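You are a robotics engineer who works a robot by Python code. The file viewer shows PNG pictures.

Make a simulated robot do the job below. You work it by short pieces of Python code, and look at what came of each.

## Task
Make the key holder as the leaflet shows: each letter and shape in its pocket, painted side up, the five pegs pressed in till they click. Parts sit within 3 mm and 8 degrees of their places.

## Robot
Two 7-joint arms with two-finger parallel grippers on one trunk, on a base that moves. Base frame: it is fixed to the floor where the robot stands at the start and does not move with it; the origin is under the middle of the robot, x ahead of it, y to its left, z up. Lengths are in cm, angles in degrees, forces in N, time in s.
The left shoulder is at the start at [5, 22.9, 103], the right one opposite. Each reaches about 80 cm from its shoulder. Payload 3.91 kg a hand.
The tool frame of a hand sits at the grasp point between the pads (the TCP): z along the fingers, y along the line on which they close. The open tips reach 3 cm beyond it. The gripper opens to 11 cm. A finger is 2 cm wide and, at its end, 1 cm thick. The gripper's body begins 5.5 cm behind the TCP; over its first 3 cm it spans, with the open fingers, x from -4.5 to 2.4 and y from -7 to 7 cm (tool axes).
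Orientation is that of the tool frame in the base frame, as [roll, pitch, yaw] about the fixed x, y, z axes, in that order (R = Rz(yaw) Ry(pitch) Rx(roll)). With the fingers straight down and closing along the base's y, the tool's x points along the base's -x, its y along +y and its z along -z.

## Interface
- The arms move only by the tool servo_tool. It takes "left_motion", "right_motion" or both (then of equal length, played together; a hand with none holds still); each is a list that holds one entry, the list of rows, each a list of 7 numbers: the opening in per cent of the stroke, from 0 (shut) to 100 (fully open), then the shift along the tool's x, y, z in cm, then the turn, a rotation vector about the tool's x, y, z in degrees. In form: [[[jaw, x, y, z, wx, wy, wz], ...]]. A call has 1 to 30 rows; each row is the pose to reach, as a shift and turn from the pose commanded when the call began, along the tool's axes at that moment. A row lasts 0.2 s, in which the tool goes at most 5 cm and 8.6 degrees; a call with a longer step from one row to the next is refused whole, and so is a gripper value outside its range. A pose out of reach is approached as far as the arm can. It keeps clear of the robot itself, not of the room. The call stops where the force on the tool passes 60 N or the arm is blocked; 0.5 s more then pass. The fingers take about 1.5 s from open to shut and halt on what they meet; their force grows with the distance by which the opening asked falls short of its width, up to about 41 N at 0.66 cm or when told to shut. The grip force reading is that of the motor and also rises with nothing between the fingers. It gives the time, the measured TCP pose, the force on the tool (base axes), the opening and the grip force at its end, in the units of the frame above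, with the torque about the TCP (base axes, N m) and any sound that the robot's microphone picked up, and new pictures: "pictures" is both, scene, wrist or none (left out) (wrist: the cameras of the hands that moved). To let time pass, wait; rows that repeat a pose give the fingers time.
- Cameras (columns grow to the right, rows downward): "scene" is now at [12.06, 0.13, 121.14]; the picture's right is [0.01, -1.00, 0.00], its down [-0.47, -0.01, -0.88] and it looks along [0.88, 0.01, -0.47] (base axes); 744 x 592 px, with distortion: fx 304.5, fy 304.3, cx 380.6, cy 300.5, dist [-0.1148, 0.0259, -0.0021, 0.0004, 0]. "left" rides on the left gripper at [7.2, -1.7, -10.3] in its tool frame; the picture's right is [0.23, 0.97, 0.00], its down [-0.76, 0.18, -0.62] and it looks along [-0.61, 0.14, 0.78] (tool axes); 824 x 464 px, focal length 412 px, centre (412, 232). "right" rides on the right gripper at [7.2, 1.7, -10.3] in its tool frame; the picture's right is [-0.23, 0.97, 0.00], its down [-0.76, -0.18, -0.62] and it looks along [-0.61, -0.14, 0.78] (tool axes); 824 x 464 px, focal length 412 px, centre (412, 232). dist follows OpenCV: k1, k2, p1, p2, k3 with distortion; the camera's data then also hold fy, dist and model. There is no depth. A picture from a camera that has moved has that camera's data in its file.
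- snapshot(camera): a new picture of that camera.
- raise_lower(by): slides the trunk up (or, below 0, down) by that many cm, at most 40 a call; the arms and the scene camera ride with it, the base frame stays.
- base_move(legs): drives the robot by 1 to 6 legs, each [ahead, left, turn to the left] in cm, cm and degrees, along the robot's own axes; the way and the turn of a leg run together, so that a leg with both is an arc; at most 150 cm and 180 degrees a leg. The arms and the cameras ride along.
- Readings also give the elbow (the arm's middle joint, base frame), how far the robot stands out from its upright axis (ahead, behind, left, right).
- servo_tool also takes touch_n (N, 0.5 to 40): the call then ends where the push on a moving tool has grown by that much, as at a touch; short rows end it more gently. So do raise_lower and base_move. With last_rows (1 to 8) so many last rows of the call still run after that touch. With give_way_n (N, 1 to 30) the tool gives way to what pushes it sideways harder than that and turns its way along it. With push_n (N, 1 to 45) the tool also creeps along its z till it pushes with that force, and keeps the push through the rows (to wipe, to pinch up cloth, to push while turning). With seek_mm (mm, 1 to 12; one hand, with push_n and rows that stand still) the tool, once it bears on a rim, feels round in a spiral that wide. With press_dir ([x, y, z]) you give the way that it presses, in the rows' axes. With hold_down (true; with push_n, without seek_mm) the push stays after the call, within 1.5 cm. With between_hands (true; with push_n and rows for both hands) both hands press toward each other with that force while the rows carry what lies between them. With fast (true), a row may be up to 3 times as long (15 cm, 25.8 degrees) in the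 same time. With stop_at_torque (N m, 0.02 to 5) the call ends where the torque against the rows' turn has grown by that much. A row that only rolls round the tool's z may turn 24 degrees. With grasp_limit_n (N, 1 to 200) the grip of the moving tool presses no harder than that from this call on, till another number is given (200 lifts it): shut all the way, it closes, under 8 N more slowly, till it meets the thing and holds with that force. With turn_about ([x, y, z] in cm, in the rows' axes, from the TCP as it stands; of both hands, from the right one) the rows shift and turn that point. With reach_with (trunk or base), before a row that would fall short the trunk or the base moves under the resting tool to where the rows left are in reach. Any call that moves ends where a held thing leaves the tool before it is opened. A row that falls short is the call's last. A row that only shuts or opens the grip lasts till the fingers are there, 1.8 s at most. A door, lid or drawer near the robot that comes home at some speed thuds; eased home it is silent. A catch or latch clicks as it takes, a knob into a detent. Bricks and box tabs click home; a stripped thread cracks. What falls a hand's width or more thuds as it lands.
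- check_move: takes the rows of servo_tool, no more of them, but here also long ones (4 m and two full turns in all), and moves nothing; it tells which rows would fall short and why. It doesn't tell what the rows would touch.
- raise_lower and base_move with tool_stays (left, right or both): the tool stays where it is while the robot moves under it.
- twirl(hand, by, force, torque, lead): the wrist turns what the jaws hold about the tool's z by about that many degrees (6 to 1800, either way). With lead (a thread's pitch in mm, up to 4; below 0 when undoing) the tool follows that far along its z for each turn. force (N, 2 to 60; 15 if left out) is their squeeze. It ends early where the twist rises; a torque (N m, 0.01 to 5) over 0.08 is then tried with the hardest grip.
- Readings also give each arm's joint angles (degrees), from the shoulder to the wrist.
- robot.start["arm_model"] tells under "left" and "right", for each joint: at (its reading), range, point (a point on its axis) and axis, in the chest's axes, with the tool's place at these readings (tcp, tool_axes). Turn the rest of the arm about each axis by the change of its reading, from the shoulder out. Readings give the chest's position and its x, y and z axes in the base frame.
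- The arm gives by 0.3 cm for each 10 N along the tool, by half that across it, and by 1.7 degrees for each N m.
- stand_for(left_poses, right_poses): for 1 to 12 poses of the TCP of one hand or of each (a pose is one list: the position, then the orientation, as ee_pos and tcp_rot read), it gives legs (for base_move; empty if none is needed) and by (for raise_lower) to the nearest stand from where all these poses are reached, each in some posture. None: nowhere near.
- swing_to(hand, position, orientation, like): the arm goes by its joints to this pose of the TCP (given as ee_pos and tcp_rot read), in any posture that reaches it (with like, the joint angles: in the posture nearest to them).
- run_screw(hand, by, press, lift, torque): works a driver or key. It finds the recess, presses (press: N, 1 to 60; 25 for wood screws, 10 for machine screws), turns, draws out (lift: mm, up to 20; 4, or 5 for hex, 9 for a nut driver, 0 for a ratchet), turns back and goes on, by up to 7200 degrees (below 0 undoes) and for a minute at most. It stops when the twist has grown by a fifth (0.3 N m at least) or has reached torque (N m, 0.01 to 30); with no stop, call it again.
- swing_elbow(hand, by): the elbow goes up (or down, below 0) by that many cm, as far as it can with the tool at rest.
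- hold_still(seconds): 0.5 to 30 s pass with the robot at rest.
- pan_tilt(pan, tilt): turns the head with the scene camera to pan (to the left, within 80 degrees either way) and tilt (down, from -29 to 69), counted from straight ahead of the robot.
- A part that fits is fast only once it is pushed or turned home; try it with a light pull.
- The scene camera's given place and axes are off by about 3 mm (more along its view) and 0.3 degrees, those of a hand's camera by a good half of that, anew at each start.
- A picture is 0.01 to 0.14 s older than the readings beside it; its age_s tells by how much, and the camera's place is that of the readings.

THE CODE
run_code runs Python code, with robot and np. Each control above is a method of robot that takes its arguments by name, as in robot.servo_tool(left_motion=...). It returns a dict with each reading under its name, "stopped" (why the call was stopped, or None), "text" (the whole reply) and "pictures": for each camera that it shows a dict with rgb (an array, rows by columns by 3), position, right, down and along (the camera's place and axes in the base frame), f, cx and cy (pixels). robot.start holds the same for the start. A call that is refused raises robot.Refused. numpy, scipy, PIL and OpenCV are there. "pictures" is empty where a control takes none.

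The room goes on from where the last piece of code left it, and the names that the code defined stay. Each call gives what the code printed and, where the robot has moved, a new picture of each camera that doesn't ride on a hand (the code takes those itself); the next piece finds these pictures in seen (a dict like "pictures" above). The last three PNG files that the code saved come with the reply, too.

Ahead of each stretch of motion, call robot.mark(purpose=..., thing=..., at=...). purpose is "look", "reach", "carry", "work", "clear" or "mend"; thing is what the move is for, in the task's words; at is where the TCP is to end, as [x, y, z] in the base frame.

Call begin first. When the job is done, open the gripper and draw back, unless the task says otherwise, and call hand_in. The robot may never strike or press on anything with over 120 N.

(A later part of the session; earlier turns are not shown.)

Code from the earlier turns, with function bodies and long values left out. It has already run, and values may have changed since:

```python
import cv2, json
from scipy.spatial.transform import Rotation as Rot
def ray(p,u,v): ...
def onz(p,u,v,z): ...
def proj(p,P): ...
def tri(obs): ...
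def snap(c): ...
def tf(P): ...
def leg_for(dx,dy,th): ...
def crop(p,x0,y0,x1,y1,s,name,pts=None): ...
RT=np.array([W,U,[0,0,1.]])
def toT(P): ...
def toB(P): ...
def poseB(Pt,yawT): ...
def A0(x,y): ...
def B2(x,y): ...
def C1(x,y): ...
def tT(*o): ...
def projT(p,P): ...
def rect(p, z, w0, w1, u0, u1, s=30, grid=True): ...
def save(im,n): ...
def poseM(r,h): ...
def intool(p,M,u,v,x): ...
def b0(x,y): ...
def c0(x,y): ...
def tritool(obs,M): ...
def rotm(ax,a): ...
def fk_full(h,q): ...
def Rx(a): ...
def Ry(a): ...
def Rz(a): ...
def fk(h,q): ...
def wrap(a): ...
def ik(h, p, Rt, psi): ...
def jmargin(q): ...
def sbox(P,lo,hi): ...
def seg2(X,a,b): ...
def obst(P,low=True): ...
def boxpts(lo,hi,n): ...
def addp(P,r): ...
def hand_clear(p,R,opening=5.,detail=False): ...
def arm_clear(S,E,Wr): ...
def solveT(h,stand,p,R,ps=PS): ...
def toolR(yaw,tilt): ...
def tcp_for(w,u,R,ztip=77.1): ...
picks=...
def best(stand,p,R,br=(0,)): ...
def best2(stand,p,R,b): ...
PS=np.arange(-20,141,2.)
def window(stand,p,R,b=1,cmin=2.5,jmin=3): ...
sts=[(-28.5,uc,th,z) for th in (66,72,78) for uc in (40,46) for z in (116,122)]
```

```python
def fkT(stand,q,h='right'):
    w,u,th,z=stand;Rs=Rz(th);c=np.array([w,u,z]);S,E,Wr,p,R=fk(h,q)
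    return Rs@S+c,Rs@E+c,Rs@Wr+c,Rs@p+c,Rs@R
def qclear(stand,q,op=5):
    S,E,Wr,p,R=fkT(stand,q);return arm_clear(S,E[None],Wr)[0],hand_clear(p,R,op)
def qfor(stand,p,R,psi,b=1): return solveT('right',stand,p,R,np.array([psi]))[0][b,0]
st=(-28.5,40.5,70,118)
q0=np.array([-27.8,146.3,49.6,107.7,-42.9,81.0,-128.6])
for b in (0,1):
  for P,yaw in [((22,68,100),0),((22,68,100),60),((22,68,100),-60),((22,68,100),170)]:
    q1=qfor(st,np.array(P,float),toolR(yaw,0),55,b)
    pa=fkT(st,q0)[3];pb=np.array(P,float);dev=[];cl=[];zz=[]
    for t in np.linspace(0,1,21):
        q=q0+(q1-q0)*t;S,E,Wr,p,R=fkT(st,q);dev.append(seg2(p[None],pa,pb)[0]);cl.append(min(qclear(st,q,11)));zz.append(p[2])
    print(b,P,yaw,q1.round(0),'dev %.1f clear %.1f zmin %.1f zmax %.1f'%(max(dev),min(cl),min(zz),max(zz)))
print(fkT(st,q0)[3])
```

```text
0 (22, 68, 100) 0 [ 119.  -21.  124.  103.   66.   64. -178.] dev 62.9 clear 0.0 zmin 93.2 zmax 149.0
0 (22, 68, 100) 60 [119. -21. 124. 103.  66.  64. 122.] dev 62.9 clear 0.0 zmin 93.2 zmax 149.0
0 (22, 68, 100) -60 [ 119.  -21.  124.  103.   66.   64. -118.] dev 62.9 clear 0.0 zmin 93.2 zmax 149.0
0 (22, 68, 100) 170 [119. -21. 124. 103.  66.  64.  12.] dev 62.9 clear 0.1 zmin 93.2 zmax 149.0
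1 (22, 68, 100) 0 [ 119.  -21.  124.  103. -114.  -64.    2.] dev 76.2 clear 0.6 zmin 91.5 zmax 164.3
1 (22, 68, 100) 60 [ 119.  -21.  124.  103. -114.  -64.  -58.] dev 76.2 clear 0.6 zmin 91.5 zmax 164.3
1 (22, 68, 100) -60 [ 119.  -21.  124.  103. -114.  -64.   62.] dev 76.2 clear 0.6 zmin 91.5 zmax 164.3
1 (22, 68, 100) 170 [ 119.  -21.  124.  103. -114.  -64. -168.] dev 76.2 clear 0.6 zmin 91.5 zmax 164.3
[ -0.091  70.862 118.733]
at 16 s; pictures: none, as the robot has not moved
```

```python
PS=np.arange(-20,151,2.)
def window(h,stand,p,R,b=1,cmin=2.5,jmin=3,free7=True):
    r=solveT(h,stand,p,R,PS)
    if r is None: return '   --   '
    Q,jm,cl,E=r;q=Q[b].copy()
    if free7: q[:,6]=0
    ok=(cl>cmin)&(jmargin(q)>jmin)&(abs(q[:,1]-90)>8)
    if not ok.any(): return '  none  '
    runs=np.split(np.where(ok)[0],np.where(np.diff(np.where(ok)[0])>1)[0]+1);x=max(runs,key=len)
    return '%3d..%3d'%(PS[x[0]],PS[x[-1]])
for z in (120,127):
  sts=[(-28.5,uc,th,z) for th in (-20,-35,-50,-70) for uc in (10+(-th-20)*.25,18+(-th-20)*.25,26+(-th-20)*.25)]
  print([s[1:] for s in sts])
  for k,(w,u,yaw,tilt) in picks.items():
    R=toolR(yaw,tilt);p=tcp_for(w,u,R)
    print('%7s|'%(k),'|'.join(window('left',st,p,R,0) for st in sts))
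```

```text
[(10.0, -20, 120), (18.0, -20, 120), (26.0, -20, 120), (13.75, -35, 120), (21.75, -35, 120), (29.75, -35, 120), (17.5, -50, 120), (25.5, -50, 120), (33.5, -50, 120), (22.5, -70, 120), (30.5, -70, 120), (38.5, -70, 120)]
 heart1|    --   |   --   |   --   | 36.. 44|   --   |   --   | 40.. 82| 34.. 44|   --   | 44.. 86| 38.. 86|   --   
 heart2|    --   |   --   | 32..150|   --   | 20..150| 64..150|   --   | 64..150| 76..150|   --   | 94..150| 96..150
  house|  38.. 48| 38.. 46|  none  | 44.. 68| 42.. 72| 40.. 72| 50.. 58| 48.. 78| 44.. 82|-20.. 18| 66.. 80| 70.. 88
     A2|   none  |   --   |   --   | 40.. 74| 38.. 72|  none  | 46.. 82| 42.. 84| 38.. 82| 68.. 84| 48.. 86| 42.. 88
     A1|   none  |  none  |  none  |  none  |  none  |  none  | 54.. 62| 48.. 68| 44.. 60| 68.. 68| 56.. 80| 50.. 84
     R1|   none  |  none  |   --   | 42.. 72| 40.. 60|   --   | 46.. 84| 42.. 82| 38.. 62| 54.. 86| 48.. 88| 42.. 86
     R2|   none  | 40.. 42| 40.. 50| 44.. 52| 46.. 64| 44.. 92|  none  | 68.. 74| 52..110|-20..-10|-20..  6|-20.. 22
      O|  38.. 40| 38.. 48| 38.. 48| 44.. 62| 44.. 68| 42.. 74| 68.. 68| 68.. 74| 48.. 88|-20..  2|-20.. 18| 68.. 92
      D|   none  | 38.. 70| 40..138| 40.. 50| 46..118| 46..148|  0.. 16| 68..122| 66..148|  none  | 92..112| 88..142
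     L1|  40.. 54| 40.. 50|  none  | 46.. 70| 42.. 74| 40.. 72| 52.. 76| 48.. 82| 44.. 84| 20.. 30| 70.. 84| 50.. 88
     L2|    --   | 26..150| 36..150|  8..102| 58..150| 64..150| 44..124| 72..150| 74..150| 90..106| 94..148| 94..150
      C|    --   | 30..150| 40..150|  6..150| 60..150| 66..150| 66..150| 82..150| 84..150| 96..138| 98..150| 98..150
      E|  28..138| 40..150| 44..150| 58..142| 64..150| 70..150| 82..138| 84..150| 82..150|100..128| 98..150| 98..150
  star1|  40.. 52|  none  |   --   | 44.. 72| 42.. 72| 38.. 58| 50.. 80| 46.. 84| 42.. 82| 68.. 82| 54.. 86| 46.. 88
  star2|    --   | 34..134| 38..150| 30.. 90| 42..144| 46..150| 66..102| 70..142| 66..150|  none  | 94..134| 92..150
   peg5|  44.. 46| 42.. 50| 40.. 48| 50.. 60| 48.. 68| 44.. 72|  none  | 54.. 74| 50.. 80|-20.. 12| 20.. 30| 72.. 84
    pHL|    --   |   --   | 14..150|   --   |   --   | 42..150|   --   |   --   | 86..150|   --   |   --   |102..150
     pD|   6..146| 54..142| 68..138| 72..146| 88..142| 90..138| 94..146| 98..142| 98..138|106..148|102..144|102..140
    pHR|  46..108| 50..140| 50..144| 72..114| 68..140| 72..138| 92..110| 88..136| 82..136|  none  |100..128| 98..134
     pR|  72..150| 72..150| 74..150| 92..150| 88..150| 78..150|100..144|100..150| 96..150|102..136|102..150|102..150
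    pSR|  86..150| 80..150| 72..150| 98..150| 96..150| 88..150|102..150|102..150|102..150|130..150|100..100|104..110
    pSL|    --   | 70..150| 82..150|-20..150| 94..150| 96..150| 88..150|102..150|102..150|   --   |108..150|104..150
     pA|  70..146| 70..146| 74..144| 92..146| 88..144| 80..142|100..146|100..142| 96..140|102..144|102..144|102..138
 pHouse|  40..150| 66..150| 52..150| 74..150| 76..148| 72..146| 92..150| 94..144| 92..144|102..148|102..144|100..142
     pL|  66..150| 68..146| 72..138| 84..150| 86..140| 82..136| 96..150| 98..138| 96..134|102..150|102..140|102..134
    pA1|  24..150| 68..150| 72..150| 70..150| 82..150| 84..150| 94..150| 96..150| 96..150|104..150|104..150|102..150
    pR1|  64..150| 70..150| 72..150| 80..150| 84..150| 82..150| 96..150| 96..150| 96..150|104..150|102..150|102..150
    pL1|    --   | 58..150| 68..150|-20..150| 76..150| 84..150| 78..150| 94..150| 96..150|106..150|104..150|102..150
[(10.0, -20, 127), (18.0, -20, 127), (26.0, -20, 127), (13.75, -35, 127), (21.75, -35, 127), (29.75, -35, 127), (17.5, -50, 127), (25.5, -50, 127), (33.5, -50, 127), (22.5, -70, 127), (30.5, -70, 127), (38.5, -70, 127)]
 heart1|    --   |   --   |   --   |   --   |   --   |   --   | 32.. 94|   --   |   --   | 30..100| 26..100|   --   
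 heart2|    --   |   --   |   --   |   --   |   --   | 16..150|   --   |-20..150| 30..150|   --   |-20..150| 74..150
  house|  32.. 34|  none  |   --   | 34.. 76| 34.. 80| 34.. 80| 34.. 82| 36.. 88| 36.. 92| 42.. 82| 52.. 88| 34.. 94
     A2|    --   |   --   |   --   | 34.. 82| 34.. 74|   --   | 34.. 90| 34.. 94| 32.. 90| 32.. 92| 32.. 98| 30..100
     A1|   none  |  none  |  none  |  none  |  none  |  none  | 44.. 64| 42.. 68|  none  | 60.. 70| 42.. 80| 40.. 82
     R1|   none  |   --   |   --   | 38.. 76|  none  |   --   | 40.. 90| 38.. 88|   --   | 40.. 94| 36.. 96| 32.. 92
     R2|   none  | 32.. 40| 34.. 46| 28.. 60| 32.. 70| 36.. 84| 44.. 66| 32.. 78| 36.. 98| 68.. 68| 62.. 78| 44.. 98
      O|   none  | 32.. 42|  none  | 30.. 70| 34.. 76| 36.. 80| 30.. 76| 34.. 82| 36.. 90| 62.. 76| 42.. 82| 52.. 92
      D|    --   |  none  | 32..110| 18.. 46| 28.. 96| 34..138| 34.. 64| 46..104| 32..140|  none  | 70.. 98| 64..134
     L1|  36.. 58|  none  |   --   | 38.. 80| 38.. 82| 36.. 78| 38.. 84| 38.. 90| 36.. 92| 52.. 86| 38.. 92| 36.. 96
     L2|    --   |   --   | 24..150|   --   | 12..150| 26..150|   --   | 24..150| 42..150|   --   | 68..148| 76..150
      C|    --   |   --   | 26..150|   --   | 10..150| 28..150|   --   | 18..150| 54..150|   --   | 78..150| 84..150
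      E|    --   | 26..150| 34..150|  6..136| 26..150| 34..150| 12..134| 54..150| 50..150| 76..120| 84..150| 84..150
  star1|  38.. 50|   --   |   --   | 38.. 80| 38.. 78|  none  | 40.. 86| 38.. 90| 36.. 88| 54.. 90| 38.. 94| 36.. 98
  star2|    --   |   --   | 28..150|  none  | 22..136| 30..150|-10.. 84| 38..136| 48..150| 56.. 78| 72..128| 70..150
   peg5|  38.. 50| 38.. 54| 38.. 46| 40.. 66| 40.. 74| 40.. 78| 40.. 72| 40.. 80| 40.. 86| 66.. 74| 52.. 82| 40.. 88
    pHL|    --   |   --   |   --   |   --   |   --   |-20..150|   --   |   --   |-20..150|   --   |   --   | 56..150
     pD|    --   | 12..138| 48..134|-20..146| 56..138| 70..132|-20..146| 80..140| 86..134|   --   | 88..142| 90..136
    pHR|   none  | 36..134| 40..150| 48..100| 56..136| 40..150| 72.. 96| 68..132| 52..150|  none  | 88..122| 86..146
     pR|  56..150| 44..150| 46..150| 74..150| 66..150| 56..150| 88..148| 88..150| 78..148| 94..140| 94..150| 94..148
    pSR|  58..150| 56..150| 46..150| 86..150| 82..150| 48..144| 92..150| 92..148| 88..140| 92..150| 92..104| 94..112
    pSL|    --   | -6..150| 48..150|   --   | 66..150| 82..150|   --   | 84..150| 90..150|   --   | 90..150| 92..150
     pA|  56..142| 42..140| 46..138| 74..142| 66..138| 54..134| 88..142| 86..136| 80..132| 92..142| 92..136| 92..130
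 pHouse|  18..150| 32..150| 38..150| 36..150| 46..150| 54..150| 70..150| 76..150| 74..150| 88..150| 90..150| 90..150
     pL|  22..150| 34..150| 40..150| 50..148| 60..150| 50..150| 80..148| 84..148| 82..150| 90..146| 92..148| 92..148
    pA1|    --   | 22..150| 34..150|-20..150| 40..150| 56..150| 56..150| 80..150| 82..150| 80..150| 90..150| 92..150
    pR1|  12..150| 30..150| 38..150| 26..150| 54..150| 54..150| 74..150| 82..150| 82..150| 88..150| 92..150| 92..150
    pL1|    --   |  6..150| 28..150|   --   | 20..150| 50..150|   --   | 70..150| 80..150|   --   | 86..150| 92..150
at 16 s; pictures: none, as the robot has not moved
```

```python
PS=np.arange(0,151,2.)
picks.update({'A1':(26.9,14.2,-156,0),'pA1':(20.2,71.6,19,0),'heart1':(42.3,6,-15,12),'pHR':(20.5,53.8,135,12)})
sts=[(-29.5,uc,th,z) for th in (-45,-52,-60) for uc in (20,24) for z in (123,127)]
print([s[1:] for s in sts])
for k in ['heart1','A1','R1','L1','house','pHR','pHouse','pA1','pR1','pL1']:
    w,u,yaw,tilt=picks[k];R=toolR(yaw,tilt);p=tcp_for(w,u,R)
    print('%7s %4.1f|'%(k,hand_clear(p,R)),'|'.join(window('left',st,p,R,1,2.0,3,False) for st in sts))
def qclear(stand,q,op=5):
    S,E,Wr,p,R=fkT(stand,q,'left');return arm_clear(S,E[None],Wr)[0],hand_clear(p,R,op)
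def qfor(stand,p,R,psi,b=1): return solveT('left',stand,p,R,np.array([psi]))[0][b,0]
st=(-29.5,22,-52,125)
q0=np.array([85.7,44.5,-60.2,117.3,-79.9,115.1,-105.8])
print(fkT(st,q0,'left')[3])
for P in [(32,14,102),(32,14,108),(32,20,104),(30,8,104)]:
  for yaw,psi in [(-15,60),(-15,80)]:
    q1=qfor(st,np.array(P,float),toolR(yaw,0),psi,1)
    pa=fkT(st,q0,'left')[3];pb=np.array(P,float);dev=[];cl=[];zz=[]
    for t in np.linspace(0,1,31):
        q=q0+(q1-q0)*t;S,E,Wr,p,R=fkT(st,q,'left');dev.append(seg2(p[None],pa,pb)[0]);cl.append(min(qclear(st,q,11)));zz.append(p[2])
    print(P,yaw,q1.round(0),'dev %.1f clear %.1f zmin %.1f zmax %.1f'%(max(dev),min(cl),min(zz),max(zz)))
```

```text
[(20, -45, 123), (20, -45, 127), (24, -45, 123), (24, -45, 127), (20, -52, 123), (20, -52, 127), (24, -52, 123), (24, -52, 127), (20, -60, 123), (20, -60, 127), (24, -60, 123), (24, -60, 127)]
 heart1  2.8|  36.. 80| 30.. 58|  none  |   --   | 36.. 88| 32.. 96| 34.. 86| 30.. 90| 38.. 90| 32.. 98| 36.. 92| 30.. 98
     A1  0.2|  46.. 64| 42.. 64| 44.. 64| 42.. 64| 48.. 70| 44.. 70| 46.. 72| 42.. 72| 52.. 70| 44.. 72| 50.. 76| 44.. 76
     R1  6.4|  40.. 82| 38.. 86| 38.. 80| 36.. 82| 42.. 86| 38.. 90| 40.. 86| 36.. 90| 44.. 88| 38.. 92| 42.. 90| 38.. 94
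     L1  1.9|  42.. 82| 38.. 86| 42.. 84| 36.. 88| 44.. 82| 38.. 88| 44.. 86| 38.. 90| 66.. 82| 36.. 86| 46.. 86| 38.. 90
  house  4.1|  40.. 80| 34.. 84| 40.. 82| 34.. 86| 42.. 80| 32.. 86| 42.. 82| 34.. 88| 62.. 80| 30.. 84| 64.. 82| 32.. 88
    pHR  2.3|   none  |  none  |  none  |  none  |  none  |  none  |  none  |  none  |  none  |  none  |  none  |  none  
 pHouse  5.8|  80..150| 62..150| 80..150| 64..150| 86..150| 74..150| 88..150| 76..150| 92..150| 80..148| 92..150| 82..150
    pA1  6.4|  80..150| 60..150| 84..150| 70..150| 86..150| 68..150| 90..150| 78..150| 90..150| 68..150| 94..150| 82..150
    pR1  6.4|  84..150| 70..150| 86..150| 74..150| 90..150| 78..150| 92..150| 80..150| 94..150| 82..150| 96..150| 86..150
    pL1  6.4|  64..150| 18..150| 78..150| 50..150| 66..150|   --   | 84..150| 58..150|   --   |   --   | 88..150| 44..150
[  7.751   3.429 118.291]
(32, 14, 102) -15 [ 130.   63. -153.   94.  107.  -64.   55.] dev 22.8 clear 6.6 zmin 102.0 zmax 128.1
(32, 14, 102) -15 [ 102.   73. -112.   94.   93.  -79.   57.] dev 25.3 clear 4.7 zmin 102.0 zmax 132.1
(32, 14, 108) -15 [ 142.   60. -158.   95.  113.  -70.   53.] dev 24.0 clear 6.1 zmin 108.0 zmax 130.5
(32, 14, 108) -15 [ 120.   72. -124.   95.   99.  -84.   57.] dev 26.6 clear 4.3 zmin 108.0 zmax 134.9
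(32, 20, 104) -15 [ 154.   67. -174.  100.  108.  -65.   50.] dev 22.5 clear 4.7 zmin 104.0 zmax 128.1
(32, 20, 104) -15 [ 132.   81. -140.  100.   94.  -81.   53.] dev 25.6 clear 2.5 zmin 104.0 zmax 132.8
(30, 8, 104) -15 [ 124.   55. -143.   92.  110.  -67.   60.] dev 23.7 clear 9.1 zmin 104.0 zmax 129.4
(30, 8, 104) -15 [ 102.   64. -110.   92.   95.  -81.   64.] dev 25.9 clear 8.0 zmin 104.0 zmax 133.2
at 16 s; pictures: none, as the robot has not moved
```

```python
PS=np.arange(30,131,3.)
def yawmap(st,w,u,tilt,wb=1,op=5):
    s=''
    for yaw in range(-180,180,15):
        R=toolR(yaw,tilt);p=tcp_for(w,u,R);r=solveT('left',st,p,R,PS)
        if r is None: s+='   -';continue
        Q,jm,cl,E=r;hc=hand_clear(p,R,op)
        ok=(cl>2)&(np.maximum(jm[wb],jm[wb+2])>3)
        s+='   x' if hc<.5 else ('   j' if ok.sum()<3 else '%4.1f'%min(hc,9))
    return s
for st in [(-29.5,22,-50,125),(-29.5,34,-45,125)]:
    print(st);print(' '*11+''.join('%4d'%y for y in range(-180,180,15)))
    for k in (['heart1','A1','R1','house','pHR','pHouse','pA1','pL1'] if st[1]<30 else ['heart2','A2','R2','D','L2','star1','star2','pHL','pD','pL','pA','pR','pSR','pSL']):
        for tilt in (0,15,-15):
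            print('%7s %3d'%(k,tilt)+yawmap(st,*picks[k][:2],tilt))
```

```text
(-29.5, 22, -50, 125)
           -180-165-150-135-120-105 -90 -75 -60 -45 -30 -15   0  15  30  45  60  75  90 105 120 135 150 165
 heart1   0   -   -   -   -   -   -   -   -   -   -   -   -   -   -   -   -   -   -   -   -   -   -   -   -
 heart1  15   -   -   -   -   -   -   - 0.7 0.8 1.3 2.2 3.3 4.6 3.3   j   -   -   -   -   -   -   -   -   -
 heart1 -15   x   x   x   -   -   -   -   -   -   -   -   -   -   -   -   -   -   -   - 1.2 1.8   j 1.5 0.7
     A1   0 2.0 0.7   x   x   x   x 0.7   x   x   x   x   x   x   x   x   x   x   x   j   x   x   x   x 1.2
     A1  15 4.4 3.1 2.0 1.2 0.7 0.5 0.6   x   x   x   x   x   x   x   x   x   x   x   j   j 0.7 1.2 2.5 3.7
     A1 -15   x   x   x   x   x   x 0.6 1.0 1.4 1.9 2.1 1.3 0.7   x   x 0.6 1.1 1.0 0.5   x   x   x   x   x
     R1   0 5.9 5.7 5.7 6.0 6.4 6.4 6.4 6.4 6.4 5.7 4.1 2.9 2.8 4.0 5.8 6.4 6.4 6.4 6.2 5.7   j 6.4 6.4 6.4
     R1  15 2.5 2.4 3.1 4.5 5.6 5.6 5.6 5.5 5.3 3.0 0.9   x   x 3.1 4.7 5.6 5.6 5.6 5.6 5.6   j   j 5.0 3.4
     R1 -15 3.9 3.7 4.4 5.1 5.1 5.1 5.1 5.1 5.1 5.1 5.1 5.1 5.1 5.1 5.1 5.1 5.1 5.1 5.1   j 3.8 4.2 3.6 3.4
  house   0   x   x   x   x   x 0.7 1.4 0.5   x   x 0.6 1.5 2.0 1.5 0.6   x   x 0.5 1.4 1.1 1.1   x   x   x
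  house  15   -   -   -   x   x   x 1.4 1.2 1.3 1.8 2.7 3.5 3.6 3.4 2.7 1.8 1.3 1.2 1.4   x   x   -   -   -
  house -15 0.5   x   x   x 1.0 1.7 1.4   x   x   -   -   -   -   -   -   x   x   x 1.4 1.7 2.0 1.5 1.6 1.2
    pHR   0 2.6 2.6 2.6 2.6 2.6 2.6 2.6 2.6 2.6 2.6 2.6 2.6 2.6 2.6 2.0   x   x 1.4 2.6 2.6 2.6 2.6 2.6 2.6
    pHR  15 3.6 4.5 4.6 4.5 5.3 5.6 5.6 5.6 5.0 5.0 4.6 3.3 1.8   x   x   x   x   x   x   x   j   j   j   j
    pHR -15 1.8   x   x   x   x   x   x   x   j   j 3.9 4.7 4.5 3.4 3.0 3.6 3.0 2.8 3.1 3.8 4.7 5.1 4.6 3.3
 pHouse   0 6.4 6.4 6.4 6.4 6.4 6.4 6.4 6.4 6.4 6.4 6.4 6.4 6.4 6.4 6.4 5.6 4.2 3.7 4.3 5.7 6.4 6.4 6.4 6.4
 pHouse  15   j 5.6 5.6 5.6 5.6 5.6 5.6 5.6 5.6 5.6 5.6 5.6 5.6 5.6 4.5 3.1 1.4 1.9 2.4 3.2 4.3 5.0 4.0 4.3
 pHouse -15 5.1 5.1 4.5 3.3 2.4 2.1 2.4 3.2 4.3 5.1 5.1 5.1 5.1 5.1 5.1 5.1 5.1 5.1 5.1 5.1 5.1 5.1 5.1 5.1
    pA1   0 6.4 6.4 6.4 6.4 6.4 6.4 6.4 6.4 6.4 6.4 6.4 6.4 6.4 6.4 6.4 6.4 6.4 6.4 6.4 6.4 6.4 6.4 6.4 6.4
    pA1  15 5.6 5.6   j   j 5.6 5.6 5.6 5.6 5.6 5.6 5.6 5.6 5.6 5.6 5.6 5.6 5.6 5.6 5.6 5.6 5.6 5.6 5.6 5.6
    pA1 -15 5.1 5.1 5.1 5.1 5.1 5.1 5.1 5.1 5.1 5.1 5.1 5.1 5.1 5.1 5.1 5.1 5.1 5.1 5.1 5.1 5.1 5.1 5.1 5.1
    pL1   0 6.4 6.4   j   j 6.4 6.4 6.4 6.4 6.4 6.4 6.4 6.4 6.4 6.4 6.4 6.4 6.4 6.4 6.4 6.4 6.4 6.4 6.4 6.4
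    pL1  15   -   -   -   -   -   -   -   -   - 5.6 5.6 5.6 5.6 5.6 5.6 5.6 5.6 5.6 5.6 5.6 5.6 5.6 5.6 5.6
    pL1 -15 5.1 5.1   j 5.1 5.1 5.1 5.1 5.1 5.1 5.1 5.1 5.1   -   -   -   -   -   -   -   -   - 5.1 5.1 5.1
(-29.5, 34, -45, 125)
           -180-165-150-135-120-105 -90 -75 -60 -45 -30 -15   0  15  30  45  60  75  90 105 120 135 150 165
 heart2   0   x   x   x   x   x   x   x   x   x   x   x   x   x   x   x   x   x   x   x   x   x   x   x   x
 heart2  15   -   -   -   -   -   -   - 1.4 2.8 3.9 4.8 5.4 5.6 5.4 4.8 3.9 2.8 1.4   x   x   x   -   -   -
 heart2 -15   j 3.8 3.8 3.9 2.8 1.4   x   x   x   -   -   -   -   -   -   -   -   -   - 1.4 2.8 3.9 4.8 4.8
     A2   0   -   -   -   -   -   -   -   -   -   -   -   -   -   -   -   -   -   -   -   -   -   -   -   -
     A2  15   -   -   -   -   -   -   -   -   j 1.8 2.7 3.8   j   -   -   -   -   -   -   -   -   -   -   -
     A2 -15   j   -   -   -   -   -   -   -   -   -   -   -   -   -   -   -   -   -   -   -   j   j 2.0 1.2
     R2   0   x   x   x   x   x   x   x   x   x   x   x   x   x   x   x   x   x   x   x   x   x   x   x   x
     R2  15   -   -   -   -   x   x   x   x   x 0.7 1.6 2.1 2.3 2.2 2.0 1.7 1.4 1.0   j   x   x   -   -   -
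     R2 -15 0.8 0.5   x 0.7 1.3 1.0   j   x   x   -   -   -   -   -   -   -   x   x   x   x   x 0.7 1.5 1.5
      D   0   x   x   x   x   x   x   x   x   x   x   x   x   x   x   x   x   x   x   x   x   x   x   x   x
      D  15   -   -   -   x   x   x   x   x   x 1.5 2.2 2.6 3.1 2.7 2.2 1.5   x   x   x   x   x   x   -   -
      D -15 1.6 1.3 1.3 1.5   x   x   x   x   x   x   -   -   -   -   -   x   x   x   x   x   x 1.5   j 1.5
     L2   0   x   x   x   x   x   x   x   x   x   x   x   x   x   x   x   x   x   x   x   x   x   x   x   x
     L2  15   -   -   -   -   -   x   x 1.1 2.5 3.6 4.5 5.1 5.3 5.1 4.5 3.6 2.5 1.1   x   x   x   x   x   -
     L2 -15 3.8 3.5 3.5 3.6 2.5 1.1   x   x   x   x   x   -   -   -   -   -   -   x   x 1.1 2.5 3.6 4.5   j
  star1   0 4.8 4.6 4.9 5.8 6.0 6.4 6.4 6.4 6.4 6.4 5.2 4.0 3.2 3.0 3.4 4.3 6.0 6.4 6.4 6.4   j   j 6.4 5.6
  star1  15   -   -   - 3.4 5.5 5.6 4.0 3.7 4.1 4.1 2.0   x   x   x   x   j   j   -   -   -   -   -   -   -
  star1 -15   j   j   j   j   j   -   -   -   -   -   -   -   -   -   - 4.7 4.7 5.1 5.1 5.1   j 4.1 4.1 4.0
  star2   0   x   x   x   x   x   x   x   x   x   x   x   x   x   x   x   x   x   x   x   x   x   x   x   x
  star2  15   -   -   -   -   -   x   x   x 0.6 1.7 2.6 2.9 3.3 3.1 2.6 1.7 0.6   x   x   x   x   x   -   -
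  star2 -15 1.7 1.5 1.5 1.7 0.6   x   x   x   x   x   -   -   -   -   -   -   -   x   x   x 0.6 1.7 2.6 2.4
    pHL   0 6.4   j 6.4 6.4 6.4 6.4 6.4 6.4 6.4 6.4 6.4 6.4 6.4 6.4 6.4 6.4 6.4 6.4 6.4 6.4 6.4 6.4 6.4 6.4
    pHL  15 5.6 5.6   j 5.6 5.6 5.6 5.6 5.6 5.6 5.6 5.6 5.6 5.6 5.6 5.6 5.6 5.6 5.6 5.6 5.6 5.6 5.6 5.6 5.6
    pHL -15 5.1   j 5.1 5.1 5.1 5.1 5.1 5.1 5.1 5.1 5.1 5.1 5.1 5.1 5.1 5.1 5.1 5.1 5.1 5.1 5.1 5.1 5.1 5.1
     pD   0 6.4 6.4 6.4 6.4 6.4 6.4 6.4 6.4 6.4 6.4 6.4 6.4 6.4 6.4 6.4 6.4 6.4 6.4 6.4 6.4 6.4 6.4 6.4 6.4
     pD  15 5.6 5.6   j 5.6 5.6 5.6 5.6 5.6 5.6 5.6 5.6 5.6 5.6 5.6 5.6 5.6 5.6 5.6 5.6 5.6 5.6 5.6 5.6 5.6
     pD -15 5.1 5.1 5.1 5.1 5.1 5.1 5.1 5.1 5.1 5.1 5.1 5.1 5.1 5.1 5.1 5.1 5.1 5.1 5.1 5.1 5.1 5.1 5.1 5.1
     pL   0 6.4 6.4 6.4 6.4 6.4 6.4 6.4 6.4 6.4 6.4 6.4 6.4 6.4 6.4 6.4 6.4 6.4 6.4 6.3 6.3 6.4 6.4 6.4 6.4
     pL  15 5.6 5.6 5.6 5.6 5.6 5.6 5.6 5.6 5.6 5.6 5.6 5.6 5.6 5.6 5.6 5.6 5.6 3.8 3.1 4.1 5.6 5.6 5.6 5.6
     pL -15 5.1 5.1 5.1 5.1 5.1 5.1 5.1 5.1 5.1 5.1 5.1 5.1 5.1 5.1 5.1 5.1 5.1 5.1 5.1 5.1 5.1 5.1 5.1 5.1
     pA   0 5.6 4.7 4.6 5.2 6.3 6.3 6.3 5.7 4.8 4.6 5.2 5.9 5.6 5.5 6.1 5.4 3.4 1.7 0.8 1.1 2.6 4.4 5.5 5.9
     pA  15 5.6 5.6 5.6 5.6 5.6 5.6 5.6 5.6 5.6 5.6 5.6 5.6 5.6 4.4 3.8 3.6 1.1   x   x 0.7 1.3 2.4 3.7 5.1
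     pA -15 5.1 4.1 2.7 2.7 2.3 1.2 0.6 0.7 1.3 2.4 3.7 5.1 5.1 5.1 5.1 5.1 5.1 5.1 4.7 4.4 4.5 5.0 5.1 5.1
     pR   0 0.9   x 1.1 1.7 1.7 1.7 1.7 1.0   x 1.0 1.4 1.4 1.0 1.6 1.7 1.7   x   x   x   x 1.1 1.1 1.4 1.4
     pR  15 1.6 2.6 3.8 4.9 5.6 5.5 4.6 3.3 2.3 1.7 1.4 1.4 0.9   x   x   x   x   x   x   x   x   x   x 0.8
     pR -15 0.9   x   x   x   x   x   x   x   x   x   x 0.8 2.2 3.5 4.1 3.0 1.8 0.8   x   x   x 0.8 1.8 1.4
    pSR   0 0.7 0.9   x   x   x 0.8 2.0 2.1 1.8 0.9   x   x 0.7 0.9   x 0.8 1.6 2.7 2.8 1.0   x   x   x 0.6
    pSR  15 0.7 1.0 0.7 1.1 2.3 3.6 4.4 4.5 3.7 3.1 2.3 1.1 0.7 0.8   x   x   x   x   x   x   x   x   x   x
    pSR -15 1.4 0.8   x   x   x   x   x   x   x   x   x   x 0.7 1.0 1.7 2.9 4.3 5.1 4.1 3.0 2.1 1.4 1.1 1.4
    pSL   0 6.4 6.4 6.4 6.4 6.4 6.4 6.4 6.4 6.4 6.4 6.4 6.4 6.4 6.4 6.4 6.4 6.4 6.4 6.4 6.4 6.4 6.4 6.4 6.4
    pSL  15 5.6 5.6   j 5.6 5.6 5.6 5.6 5.6 5.6 5.6 5.6 5.6 5.6 5.6 5.6 5.6 5.6 5.6 5.6 5.6 5.6 5.6 5.6 5.6
    pSL -15 5.1 5.1   j 5.1 5.1 5.1 5.1 5.1 5.1 5.1 5.1 5.1 5.1 5.1 5.1 5.1 5.1 5.1 5.1 5.1 5.1 5.1 5.1 5.1
at 16 s; pictures: none, as the robot has not moved
```

```python
st1=(-29.3,24,-60,124)
stn=(-39.7,48.8,-2,124)
for P in [(30,29,112),(28,20,112),(25,15,112),(22,10,112),(30,35,112)]:
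  for yaw,psi in [(5,70),(5,85),(5,100)]:
    Q=solveT('left',st1,np.array(P,float),toolR(yaw,0),np.array([psi]))[0][:,0]
    q1=Q[1] if jmargin(Q[1])>jmargin(Q[3]) else Q[3]
    pa=fkT(stn,q0,'left')[3];pb=fkT(stn,q1,'left')[3];dev=[];cl=[];zz=[]
    for t in np.linspace(0,1,31):
        q=q0+(q1-q0)*t;S,E,Wr,p,R=fkT(stn,q,'left');dev.append(seg2(p[None],pa,pb)[0]);cl.append(min(qclear(stn,q,11)));zz.append(p[2])
    print(P,psi,q1.round(0),'dev %.1f clear %.1f zmin %.1f zmax %.1f'%(max(dev),min(cl),min(zz),max(zz)),pb)
```

```text
(30, 29, 112) 70 [ 43. 121. -50. 111. 110. -80.  61.] dev 24.4 clear 24.9 zmin 111.5 zmax 132.5 [-12.516 101.739 112.   ]
(30, 29, 112) 85 [ 64. 114. -61. 111. 102. -92.  65.] dev 27.1 clear 24.9 zmin 112.0 zmax 136.0 [-12.516 101.739 112.   ]
(30, 29, 112) 100 [  95.  110.  -80.  111.   94. -104.   67.] dev 30.5 clear 24.8 zmin 112.0 zmax 140.3 [-12.516 101.739 112.   ]
(28, 20, 112) 70 [ 20. 114. -24. 112. 110. -80.  76.] dev 22.9 clear 24.9 zmin 111.7 zmax 133.4 [ -5.943  95.273 112.   ]
(28, 20, 112) 85 [ 38. 103. -33. 112. 102. -92.  80.] dev 25.3 clear 24.9 zmin 111.9 zmax 136.4 [ -5.943  95.273 112.   ]
(28, 20, 112) 100 [ 107.   96.  -92.  112.   94. -104.   81.] dev 28.7 clear 24.8 zmin 112.0 zmax 140.3 [ -5.943  95.273 112.   ]
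(25, 15, 112) 70 [  2. 113.  -3. 114. 110. -79.  86.] dev 22.6 clear 24.9 zmin 112.0 zmax 134.0 [ -3.293  90.08  112.   ]
(25, 15, 112) 85 [  1. 100.   6. 114. 102. -92.  90.] dev 24.5 clear 24.9 zmin 111.9 zmax 136.3 [ -3.293  90.08  112.   ]
(25, 15, 112) 100 [  49.   87.  -34.  114.   94. -104.   92.] dev 26.7 clear 24.8 zmin 112.0 zmax 139.7 [ -3.293  90.08  112.   ]
(22, 10, 112) 70 [-20. 114.  20. 114. 110. -79.  96.] dev 22.8 clear 24.9 zmin 112.0 zmax 134.4 [ -0.642  84.886 112.   ]
(22, 10, 112) 85 [-42. 104.  49. 114. 102. -92.  99.] dev 24.5 clear 24.8 zmin 112.0 zmax 135.7 [ -0.642  84.886 112.   ]
(22, 10, 112) 100 [  81.   78.  -66.  114.   94. -104.  101.] dev 26.2 clear 24.7 zmin 112.0 zmax 140.0 [ -0.642  84.886 112.   ]
(30, 35, 112) 70 [ 52. 128. -61. 111. 110. -80.  52.] dev 25.6 clear 24.9 zmin 111.5 zmax 131.9 [-17.604 104.918 112.   ]
(30, 35, 112) 85 [ 71. 123. -68. 111. 102. -92.  56.] dev 28.5 clear 24.9 zmin 112.0 zmax 135.8 [-17.604 104.918 112.   ]
(30, 35, 112) 100 [  94.  119.  -79.  111.   94. -104.   57.] dev 31.8 clear 24.8 zmin 112.0 zmax 140.3 [-17.604 104.918 112.   ]
at 16 s; pictures: none, as the robot has not moved
```

```python
r=robot.check_move(left_motion=[[[100,-5,5,0,0,0,0],[100,-10,20,0,0,0,0],[100,10,35,0,0,0,0],[100,40,35,0,0,0,0]]])
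print(r)
```

```text
{'stopped': None, 'text': 'left hand would fall short: row 3, 4 (row 3: joint 6, 7 at its end (1 is at the shoulder); short by 1.0 cm and 0.0 degrees; another posture of the arm reaches the last pose; with reach_with the robot looks for a place from which the rows are in reach)', 'left hand would fall short': 'row 3, 4 (row 3: joint 6, 7 at its end (1 is at the shoulder); short by 1.0 cm and 0.0 degrees; another posture of the arm reaches the last pose; with reach_with the robot looks for a place from which the rows are in reach)', 'pictures': {}}
at 16 s; pictures: scene
```

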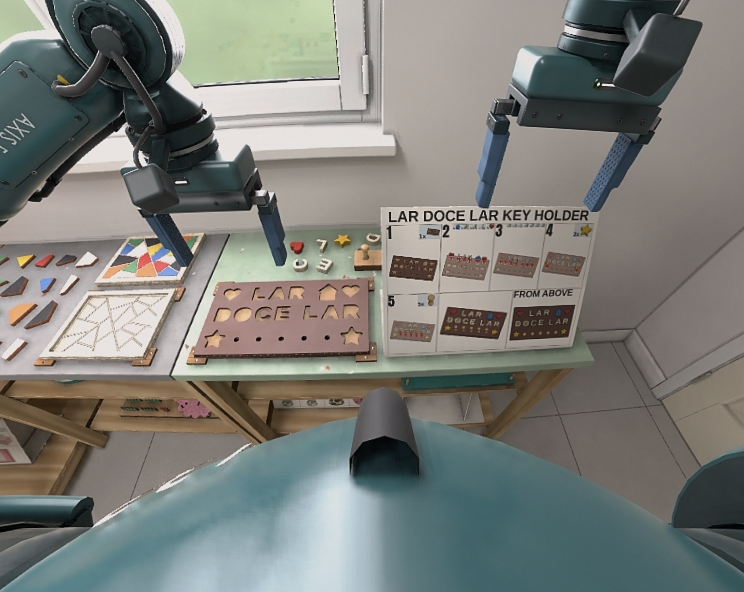

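```python
PS=np.arange(0,151,2.)
picks={'heart1':(42.3,6,-15,15),'heart2':(38.2,69.7,-3,12),'house':(41.8,29,5,12),'A2':(41.8,16.5,-10,8),'A1':(26.9,14.2,-156,12),'R1':(32.5,7.5,-50,0),'R2':(41.5,42.8,3,15),'O':(41.5,36.5,0,12),'D':(40.7,48.2,-24,18),'L1':(35.2,22.4,5,0),'L2':(38.5,62.6,-14,12),'C':(30.4,67.7,0,0),'E':(30.2,61.2,63,0),'star1':(33.6,15.3,-70,0),'star2':(40.5,57,0,15),
'pHL':(20.5,83.2,135,15),'pHR':(20.5,53.8,-135,12),'pHouse':(20,59.3,-135,12),'pA1':(20.2,71.6,19,12),'pR1':(20.2,67.3,-90,0),'pL1':(20.2,77,0,0),'pD':(14,83.6,90,18),'pA':(14,58.2,-90,8),'pR':(14,53.5,0,15),'pSR':(7,53.3,-72,10),'pSL':(7,83.7,0,0),'pPeg':(7,58.5,0,0)}
def window(h,stand,p,R,b=1,cmin=2.5,jmin=3):
    r=solveT(h,stand,p,R,PS)
    if r is None: return '   --   '
    Q,jm,cl,E=r
    ok=(cl>cmin)&(np.maximum(jm[b],jm[b+2])>jmin)
    if not ok.any(): return '  none  '
    runs=np.split(np.where(ok)[0],np.where(np.diff(np.where(ok)[0])>1)[0]+1);x=max(runs,key=len)
    return '%3d..%3d'%(PS[x[0]],PS[x[-1]])
sts=[(-29.3,uc,th,z) for th,uc in ((-45,23),(-52,27),(-60,31)) for z in (114,118,122)]
print([s[1:] for s in sts])
for k,(w,u,yaw,tilt) in picks.items():
    R=toolR(yaw,tilt);p=tcp_for(w,u,R)
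    r=solveT('left',sts[4],p,R,PS);s=''
    if r is not None:
        Q,jm,cl,E=r;i=np.argmin(abs(E[:,2]-118));b=1 if jm[1,i]>jm[3,i] else 3
        s='psi %d cl %.1f %s'%(PS[i],cl[i],Q[b,i].round(0).astype(int).tolist())
    print('%7s %4.1f|'%(k,hand_clear(p,R)),'|'.join(window('left',st,p,R,1,2.0,3) for st in sts),s)
```

```text
[(23, -45, 114), (23, -45, 118), (23, -45, 122), (27, -52, 114), (27, -52, 118), (27, -52, 122), (31, -60, 114), (31, -60, 118), (31, -60, 122)]
 heart1  3.3|  42.. 66| 38.. 70| 36.. 74| 42.. 68| 38.. 76| 36.. 80| 44.. 70| 40.. 80| 36.. 86 psi 0 cl 4.9 [-86, 161, -1, 48, 171, -32, 25]
 heart2  4.4|  24..150| 40..150| 26..150| 22..150| 22..150| 46..150| 22..150| 22..150| 60..150 psi 26 cl 8.4 [74, 102, -140, 52, 154, -36, -32]
  house  4.1|  54.. 70| 48.. 76| 42.. 80|  4.. 46| 52.. 78| 44.. 82|  4.. 60| 54.. 80| 46.. 86 psi 52 cl 6.9 [98, 70, -140, 77, 90, -43, 68]
     A2  3.1|  46.. 72| 42.. 78| 38.. 86| 48.. 74| 44.. 82| 38.. 88| 50.. 74| 44.. 84| 38.. 92 psi 40 cl 7.9 [95, 48, -146, 61, 118, -42, 45]
     A1  2.0|  50.. 72| 48.. 76| 44.. 80| 52.. 76| 48.. 80| 44.. 84| 56.. 76| 50.. 84| 46.. 88 psi 54 cl 5.1 [95, 55, -136, 82, 116, -48, -93]
     R1  6.4|  44.. 72| 42.. 78| 40.. 80| 46.. 74| 42.. 82| 40.. 86| 48.. 76| 44.. 84| 40.. 88 psi 44 cl 5.3 [94, 37, -142, 64, 120, -49, 16]
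     R2  2.3|   8.. 66| 10.. 44| 44.. 72|  6.. 80|  6.. 60| 46.. 80|  6..100|  4.. 90|  4.. 48 psi 54 cl 4.8 [16, 92, -58, 83, 84, -39, 54]
      O  3.5|   8.. 54| 52.. 70| 44.. 74|  6.. 72|  8.. 46| 46.. 78|  6.. 78|  6.. 60| 48.. 82 psi 54 cl 5.2 [106, 82, -148, 81, 88, -42, 54]
      D  1.9|  22..128| 64..122| 42..114| 20..136| 22..132| 58..126| 20..140| 20..136| 74..130 psi 52 cl 6.3 [76, 100, -120, 81, 101, -29, 4]
     L1  1.9|  52.. 74| 48.. 78| 44.. 82| 12.. 36| 50.. 82| 44.. 86| 10.. 52| 52.. 84| 46.. 88 psi 54 cl 6.8 [96, 64, -137, 79, 103, -50, 67]
     L2  4.0|  22..150| 66..150| 24..150| 20..150| 22..150| 64..150| 20..150| 20..150| 52..150 psi 44 cl 8.4 [80, 106, -130, 65, 125, -36, -19]
      C  6.4|  14..150| 14..150| 58..150| 12..150| 12..150| 54..150| 12..150| 12..150| 36..150 psi 48 cl 12.0 [84, 115, -130, 68, 114, -49, -4]
      E  6.0|  12..150| 12..150| 68..150| 10..150| 10..150| 10..150| 10..150| 10..150| 10..150 psi 54 cl 11.4 [83, 115, -126, 81, 102, -50, 75]
  star1  6.4|  48.. 74| 46.. 80| 42.. 84| 50.. 76| 46.. 84| 42.. 88| 54.. 76| 48.. 84| 44.. 90 psi 52 cl 6.3 [94, 53, -136, 75, 107, -50, -3]
  star2  3.3|  18..144| 66..142| 36..140| 16..148| 16..148| 62..146| 14..150| 14..150| 14..148 psi 50 cl 7.6 [80, 104, -126, 74, 102, -34, 19]
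    pHL  5.6|   0..150| 60..150|  2..150|  0..150| 40..150| 62..150| 16.. 78| 36.. 86| 50..150 psi 20 cl 16.9 [81, 113, -153, 51, 133, -49, 109]
    pHR  4.7|  14..130| 12..140| 12..150| 12..130| 12..138| 12..150| 12.. 80| 12.. 80| 10.. 82 psi 60 cl 7.4 [87, 125, -127, 100, 98, -55, -115]
 pHouse  5.8|  14..130| 12..140| 12..150| 12.. 96| 12..138| 12..150| 12.. 68| 12.. 72| 10.. 74 psi 58 cl 12.0 [86, 128, -127, 93, 103, -56, -127]
    pA1  5.8|  14.. 82| 14.. 84| 14.. 86|106..150| 12.. 60| 96..150|108..150|104..150| 98..150 psi 58 cl 18.3 [87, 143, -128, 92, 85, -39, 24]
    pR1  6.4|  10..150| 10..150|  8..150|  8.. 76|  8.. 78|  8.. 80|  8.. 48|102..150|  6.. 58 psi 58 cl 16.1 [86, 135, -127, 91, 92, -51, -84]
    pL1  6.4|  14..150| 14..150| 54..150| 12.. 84| 12.. 88| 42..150|110..150|104..150| 96..150 psi 48 cl 18.8 [86, 131, -133, 69, 113, -49, -20]
     pD  5.4|   0.. 80|  0.. 84| 46..150|  0.. 50|102..150| 94..150|108..150|104..150| 98..150 psi 52 cl 17.8 [87, 142, -132, 79, 79, -45, 90]
     pA  6.0|  12.. 74| 12.. 76| 12.. 78| 12.. 54| 10.. 58| 10.. 62|108..136|104..146|100..150 psi 62 cl 12.4 [88, 145, -129, 111, 85, -49, -74]
     pR  0.9|   0.. 64|  0.. 68|  0.. 68|  0.. 50|  0.. 54|100..150|108..150|104..150|100..150 psi 58 cl 9.3 [86, 146, -137, 128, 41, -41, 56]
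    pSR  3.8|   0.. 46|  0.. 52|  0.. 56|  0.. 34|104..150|100..150|108..138|104..150|100..132 psi 60 cl 13.2 [87, 157, -136, 127, 69, -45, -46]
    pSL  6.4|  14.. 58|104..150| 94..150|112..150|106..150|100..150|112..150|108..150|102..150 psi 48 cl 18.8 [87, 149, -134, 69, 114, -49, -37]
   pPeg  5.9|   0.. 48|  0.. 54|  0.. 58|  0.. 34|104..150|100..150|108..136|104..150|100..150 psi 62 cl 13.6 [87, 157, -133, 124, 64, -53, 27]
at 16 s; pictures: none, as the robot has not moved
```

```python
st1=(-29.3,24,-45,118);stn=(-39.7,48.8,-2,118)
res=[]
for P in [(20,66,97),(24,62,97),(16,62,100),(14,70,100),(28,58,96),(20,60,92),(12,66,95)]:
  for yaw in (-3,-60):
   for tilt in (0,15,30):
    R=toolR(yaw,tilt);r=solveT('left',st1,np.array(P,float),R,PS)
    if r is None: continue
    Q,jm,cl,E=r;i=np.argmin(abs(E[:,2]-118));b=1 if jm[1,i]>jm[3,i] else 3;q1=Q[b,i]
    pa=fkT(stn,q0,'left')[3];pb=fkT(stn,q1,'left')[3];dev=[];cl=[];zz=[]
    for t in np.linspace(0,1,21):
        q=q0+(q1-q0)*t;S,E,Wr,p,R=fkT(stn,q,'left');dev.append(seg2(p[None],pa,pb)[0]);zz.append(p[2])
    res.append((max(dev),P,yaw,tilt,q1.round(0),min(zz),max(zz)))
res.sort(key=lambda x:x[0])
for x in res[:14]: print(x)
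```

```text
(np.float64(22.663574244305707), (20, 60, 92), -3, 30, array([  88.,  153., -110.,  123.,   70.,  -43.,   19.]), np.float64(92.0), np.float64(118.28495021864943))
(np.float64(24.65826623365291), (28, 58, 96), -3, 30, array([  90.,  139., -101.,  115.,   74.,  -52.,   24.]), np.float64(96.0), np.float64(122.71789208068066))
(np.float64(26.14910665957506), (24, 62, 97), -3, 30, array([ 89., 148., -99., 116.,  80., -52.,  13.]), np.float64(97.00000000000001), np.float64(123.52934023964966))
(np.float64(26.742579679315718), (20, 60, 92), -3, 15, array([  88.,  145., -105.,  118.,   79.,  -61.,   17.]), np.float64(92.0), np.float64(121.06121803159422))
(np.float64(26.956246008098205), (16, 62, 100), -3, 30, array([ 90., 165., -93., 128.,  85., -57.,   5.]), np.float64(99.99999999999999), np.float64(125.81894635975009))
(np.float64(28.230060265785724), (20, 66, 97), -3, 30, array([ 89., 157., -99., 115.,  87., -51.,   0.]), np.float64(97.00000000000001), np.float64(124.10897071734047))
(np.float64(28.369719985369244), (12, 66, 95), -3, 30, array([  89.,  172., -104.,  123.,   88.,  -48.,   -9.]), np.float64(94.99999999999997), np.float64(122.30646060762852))
(np.float64(28.742038732333928), (28, 58, 96), -3, 15, array([ 90., 131., -97., 107.,  83., -70.,  20.]), np.float64(95.99999999999999), np.float64(125.3736032039225))
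(np.float64(29.969387371216563), (24, 62, 97), -3, 15, array([ 89., 140., -95., 109.,  86., -70.,  12.]), np.float64(97.00000000000001), np.float64(125.7822205991131))
(np.float64(30.318280060848075), (20, 60, 92), -60, 15, array([  89.,  142., -104.,  107.,   99.,  -66.,  -53.]), np.float64(92.0), np.float64(123.15544882270419))
(np.float64(30.32719375365599), (16, 62, 100), -3, 15, array([ 90., 156., -89., 122.,  88., -75.,   9.]), np.float64(100.0), np.float64(127.74025203087447))
(np.float64(30.37838745679807), (20, 60, 92), -3, 0, array([  90.,  136., -103.,  110.,   86.,  -78.,   16.]), np.float64(92.0), np.float64(123.03384626034165))
(np.float64(30.37838745679807), (20, 60, 92), -60, 0, array([  90.,  136., -103.,  110.,   86.,  -78.,  -41.]), np.float64(92.0), np.float64(123.03384626034165))
(np.float64(30.62684214647463), (20, 60, 92), -60, 30, array([  88.,  145., -108.,  103.,  118.,  -57.,  -71.]), np.float64(91.99999999999999), np.float64(123.32180055272315))
at 16 s; pictures: none, as the robot has not moved
```

```python
def standT(r):
    x,y,h=r['robot x, y, heading'];c=toT(r['chest position']);ax=np.array(r['chest axes'])[0]
    v=RT@ax;return (c[0],c[1],float(np.degrees(np.arctan2(v[1],v[0]))),c[2])
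def poseargs(p,R):
    return [float(x) for x in toB(p)],[float(x) for x in Rot.from_matrix(RT.T@R).as_euler('xyz',degrees=True)]
stn=(toT([44.87,89.42,118.09])[0],toT([44.87,89.42,118.09])[1],-48.87+47,118.09);print(stn)
r=solveT('left',st1,np.array([24,66,97.]),toolR(-3,8),PS);Q,jm,cl,E=r;i=np.argmin(abs(E[:,2]-118));b=1 if jm[1,i]>jm[3,i] else 3;q1=Q[b,i];print(q1,cl[i])
S,E,Wr,p,R=fkT(stn,q1,'left');print(p,E)
pos,ori=poseargs(p,R)
robot.mark(purpose='reach',thing='heart',at=[float(x) for x in toB([24,66,97])])
try:
    r=robot.swing_to(hand='left',position=pos,orientation=ori,like=[float(x) for x in q1]);print(r['text'])
except robot.Refused as e: print('refused',e)
```

```text
(np.float64(-39.58696599884726), np.float64(48.6334393499587), -1.8699999999999974, 118.09)
[ 90.621 136.915 -93.94   98.682  88.478 -78.612   3.882] 19.161794203637154
[-29.402 115.724  97.09 ] [-54.367  94.673 117.722]
clock: 21.7
left_ee_pos: [100.69, 127.73, 96.89]
left_tcp_rot: [-179.8, 8.3, 173.3]
left_ft_force: [-0.4, -0.2, -0.2]
left_torque: [-0.04, -0.03, 0.02]
left_grip_width: 11.01
left_grasp_force: 0.0
left_joint angles: [88.9, 137.0, -94.7, 98.9, 89.5, -76.3, 4.1]
left_elbow: [68.46, 131.75, 118.79]
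right_ee_pos: [57.76, 49.92, 118.73]
right_tcp_rot: [-180.0, 0.0, 131.1]
right_ft_force: [0.6, 0.7, -0.4]
right_torque: [0.0, -0.01, 0.02]
right_grip_width: 11.01
right_grasp_force: 0.1
right_joint angles: [-28.2, 146.1, 49.5, 108.3, -43.4, 80.4, -128.3]
right_elbow: [28.24, 49.86, 141.4]
trunk travel left (down, up): [-40.0, 10.3]
robot x, y, heading: [44.9, 89.56, -49.0]
stands out: [43.1, 29.5, 73.2, 46.0]
chest position: [44.82, 89.49, 118.51]
chest axes: [[0.6578, -0.7532, 0.0], [0.7532, 0.6578, 0.0], [0.0, 0.0, 1.0]]
head pan, tilt: [-0.1, 50.1]
at 22 s; pictures: scene
```

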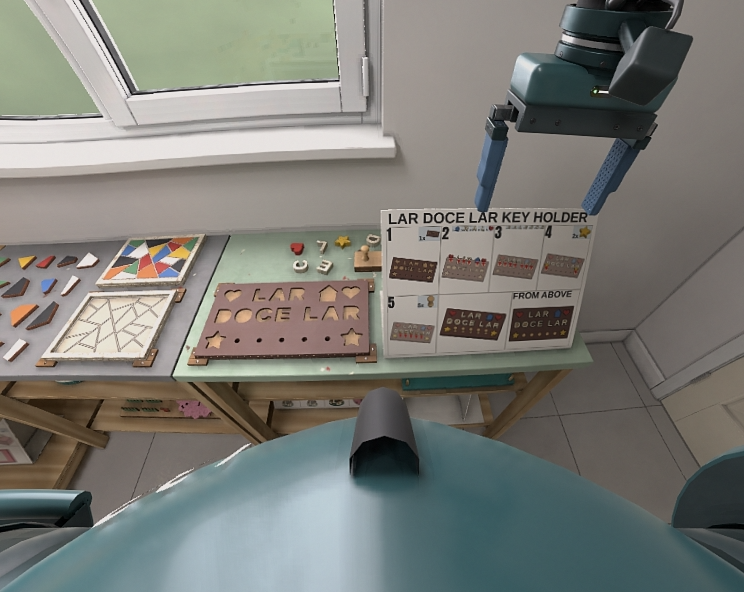

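```python
last=r
qn=np.array(last['left_joint angles']);s0=standT(last);print(s0)
d=Rz(-s0[2])@np.array([st1[0]-s0[0],st1[1]-s0[1],0]);lg=leg_for(d[0],d[1],st1[2]-s0[2]);print(lg)
mins=[]
for f in np.linspace(0.01,1,12):
    t=np.radians(lg[2]*f);V=np.array([[np.sin(t),-(1-np.cos(t))],[1-np.cos(t),np.sin(t)]])/t
    dd=Rz(s0[2])[:2,:2]@V@(np.array(lg[:2])*f);s=(s0[0]+dd[0],s0[1]+dd[1],s0[2]+lg[2]*f,s0[3])
    mins.append(min(qclear(s,qn,11)))
print(np.round(mins,1))
assert min(mins)>5
r=robot.base_move(legs=[[float(x) for x in lg]]);last=r;print(r['text']);print(standT(r),toT(r['left_ee_pos']))
L3=snap('left');save(cv2.resize(L3['rgb'],None,fx=1.6,fy=1.6,interpolation=cv2.INTER_CUBIC),'a.png')
```

```text
(np.float64(-39.67226067596372), np.float64(48.64461155008212), -1.8679738790984042, np.float64(118.51))
[19.78150985741268, -18.930777540672203, -43.13202612090159]
[33.  29.2 26.4 24.5 23.7 23.1 23.  23.  23.  21.7 18.1 12.7]
clock: 24.2
left_ee_pos: [101.04, 54.98, 97.16]
left_tcp_rot: [-180.0, 8.2, 130.3]
left_ft_force: [1.1, -0.5, 0.2]
left_torque: [-0.03, -0.03, -0.01]
left_grip_width: 11.01
left_grasp_force: 0.0
left_joint angles: [88.7, 136.9, -94.5, 98.8, 89.5, -76.4, 4.0]
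left_elbow: [79.88, 79.92, 118.81]
right_ee_pos: [16.54, 27.3, 118.71]
right_tcp_rot: [179.9, 0.0, 88.3]
right_ft_force: [1.0, 0.1, -0.2]
right_torque: [-0.02, -0.02, 0.02]
right_grip_width: 11.01
right_grasp_force: 0.1
right_joint angles: [-28.1, 146.1, 49.5, 108.2, -43.4, 80.5, -128.4]
right_elbow: [-5.52, 47.64, 141.07]
trunk travel left (down, up): [-40.4, 9.9]
robot x, y, heading: [33.89, 64.82, -91.5]
stands out: [43.0, 29.5, 73.3, 46.0]
chest position: [34.08, 64.91, 118.3]
chest axes: [[-0.0304, -0.9995, 0.0005], [0.9995, -0.0304, -0.0003], [0.0004, 0.0005, 1.0]]
head pan, tilt: [-0.1, 50.1]
(np.float64(-29.020249077235746), np.float64(24.02635310435601), -44.74212595639212, np.float64(118.3)) [23.909 66.226 97.16 ]
at 24 s; pictures: scene, a.png
```

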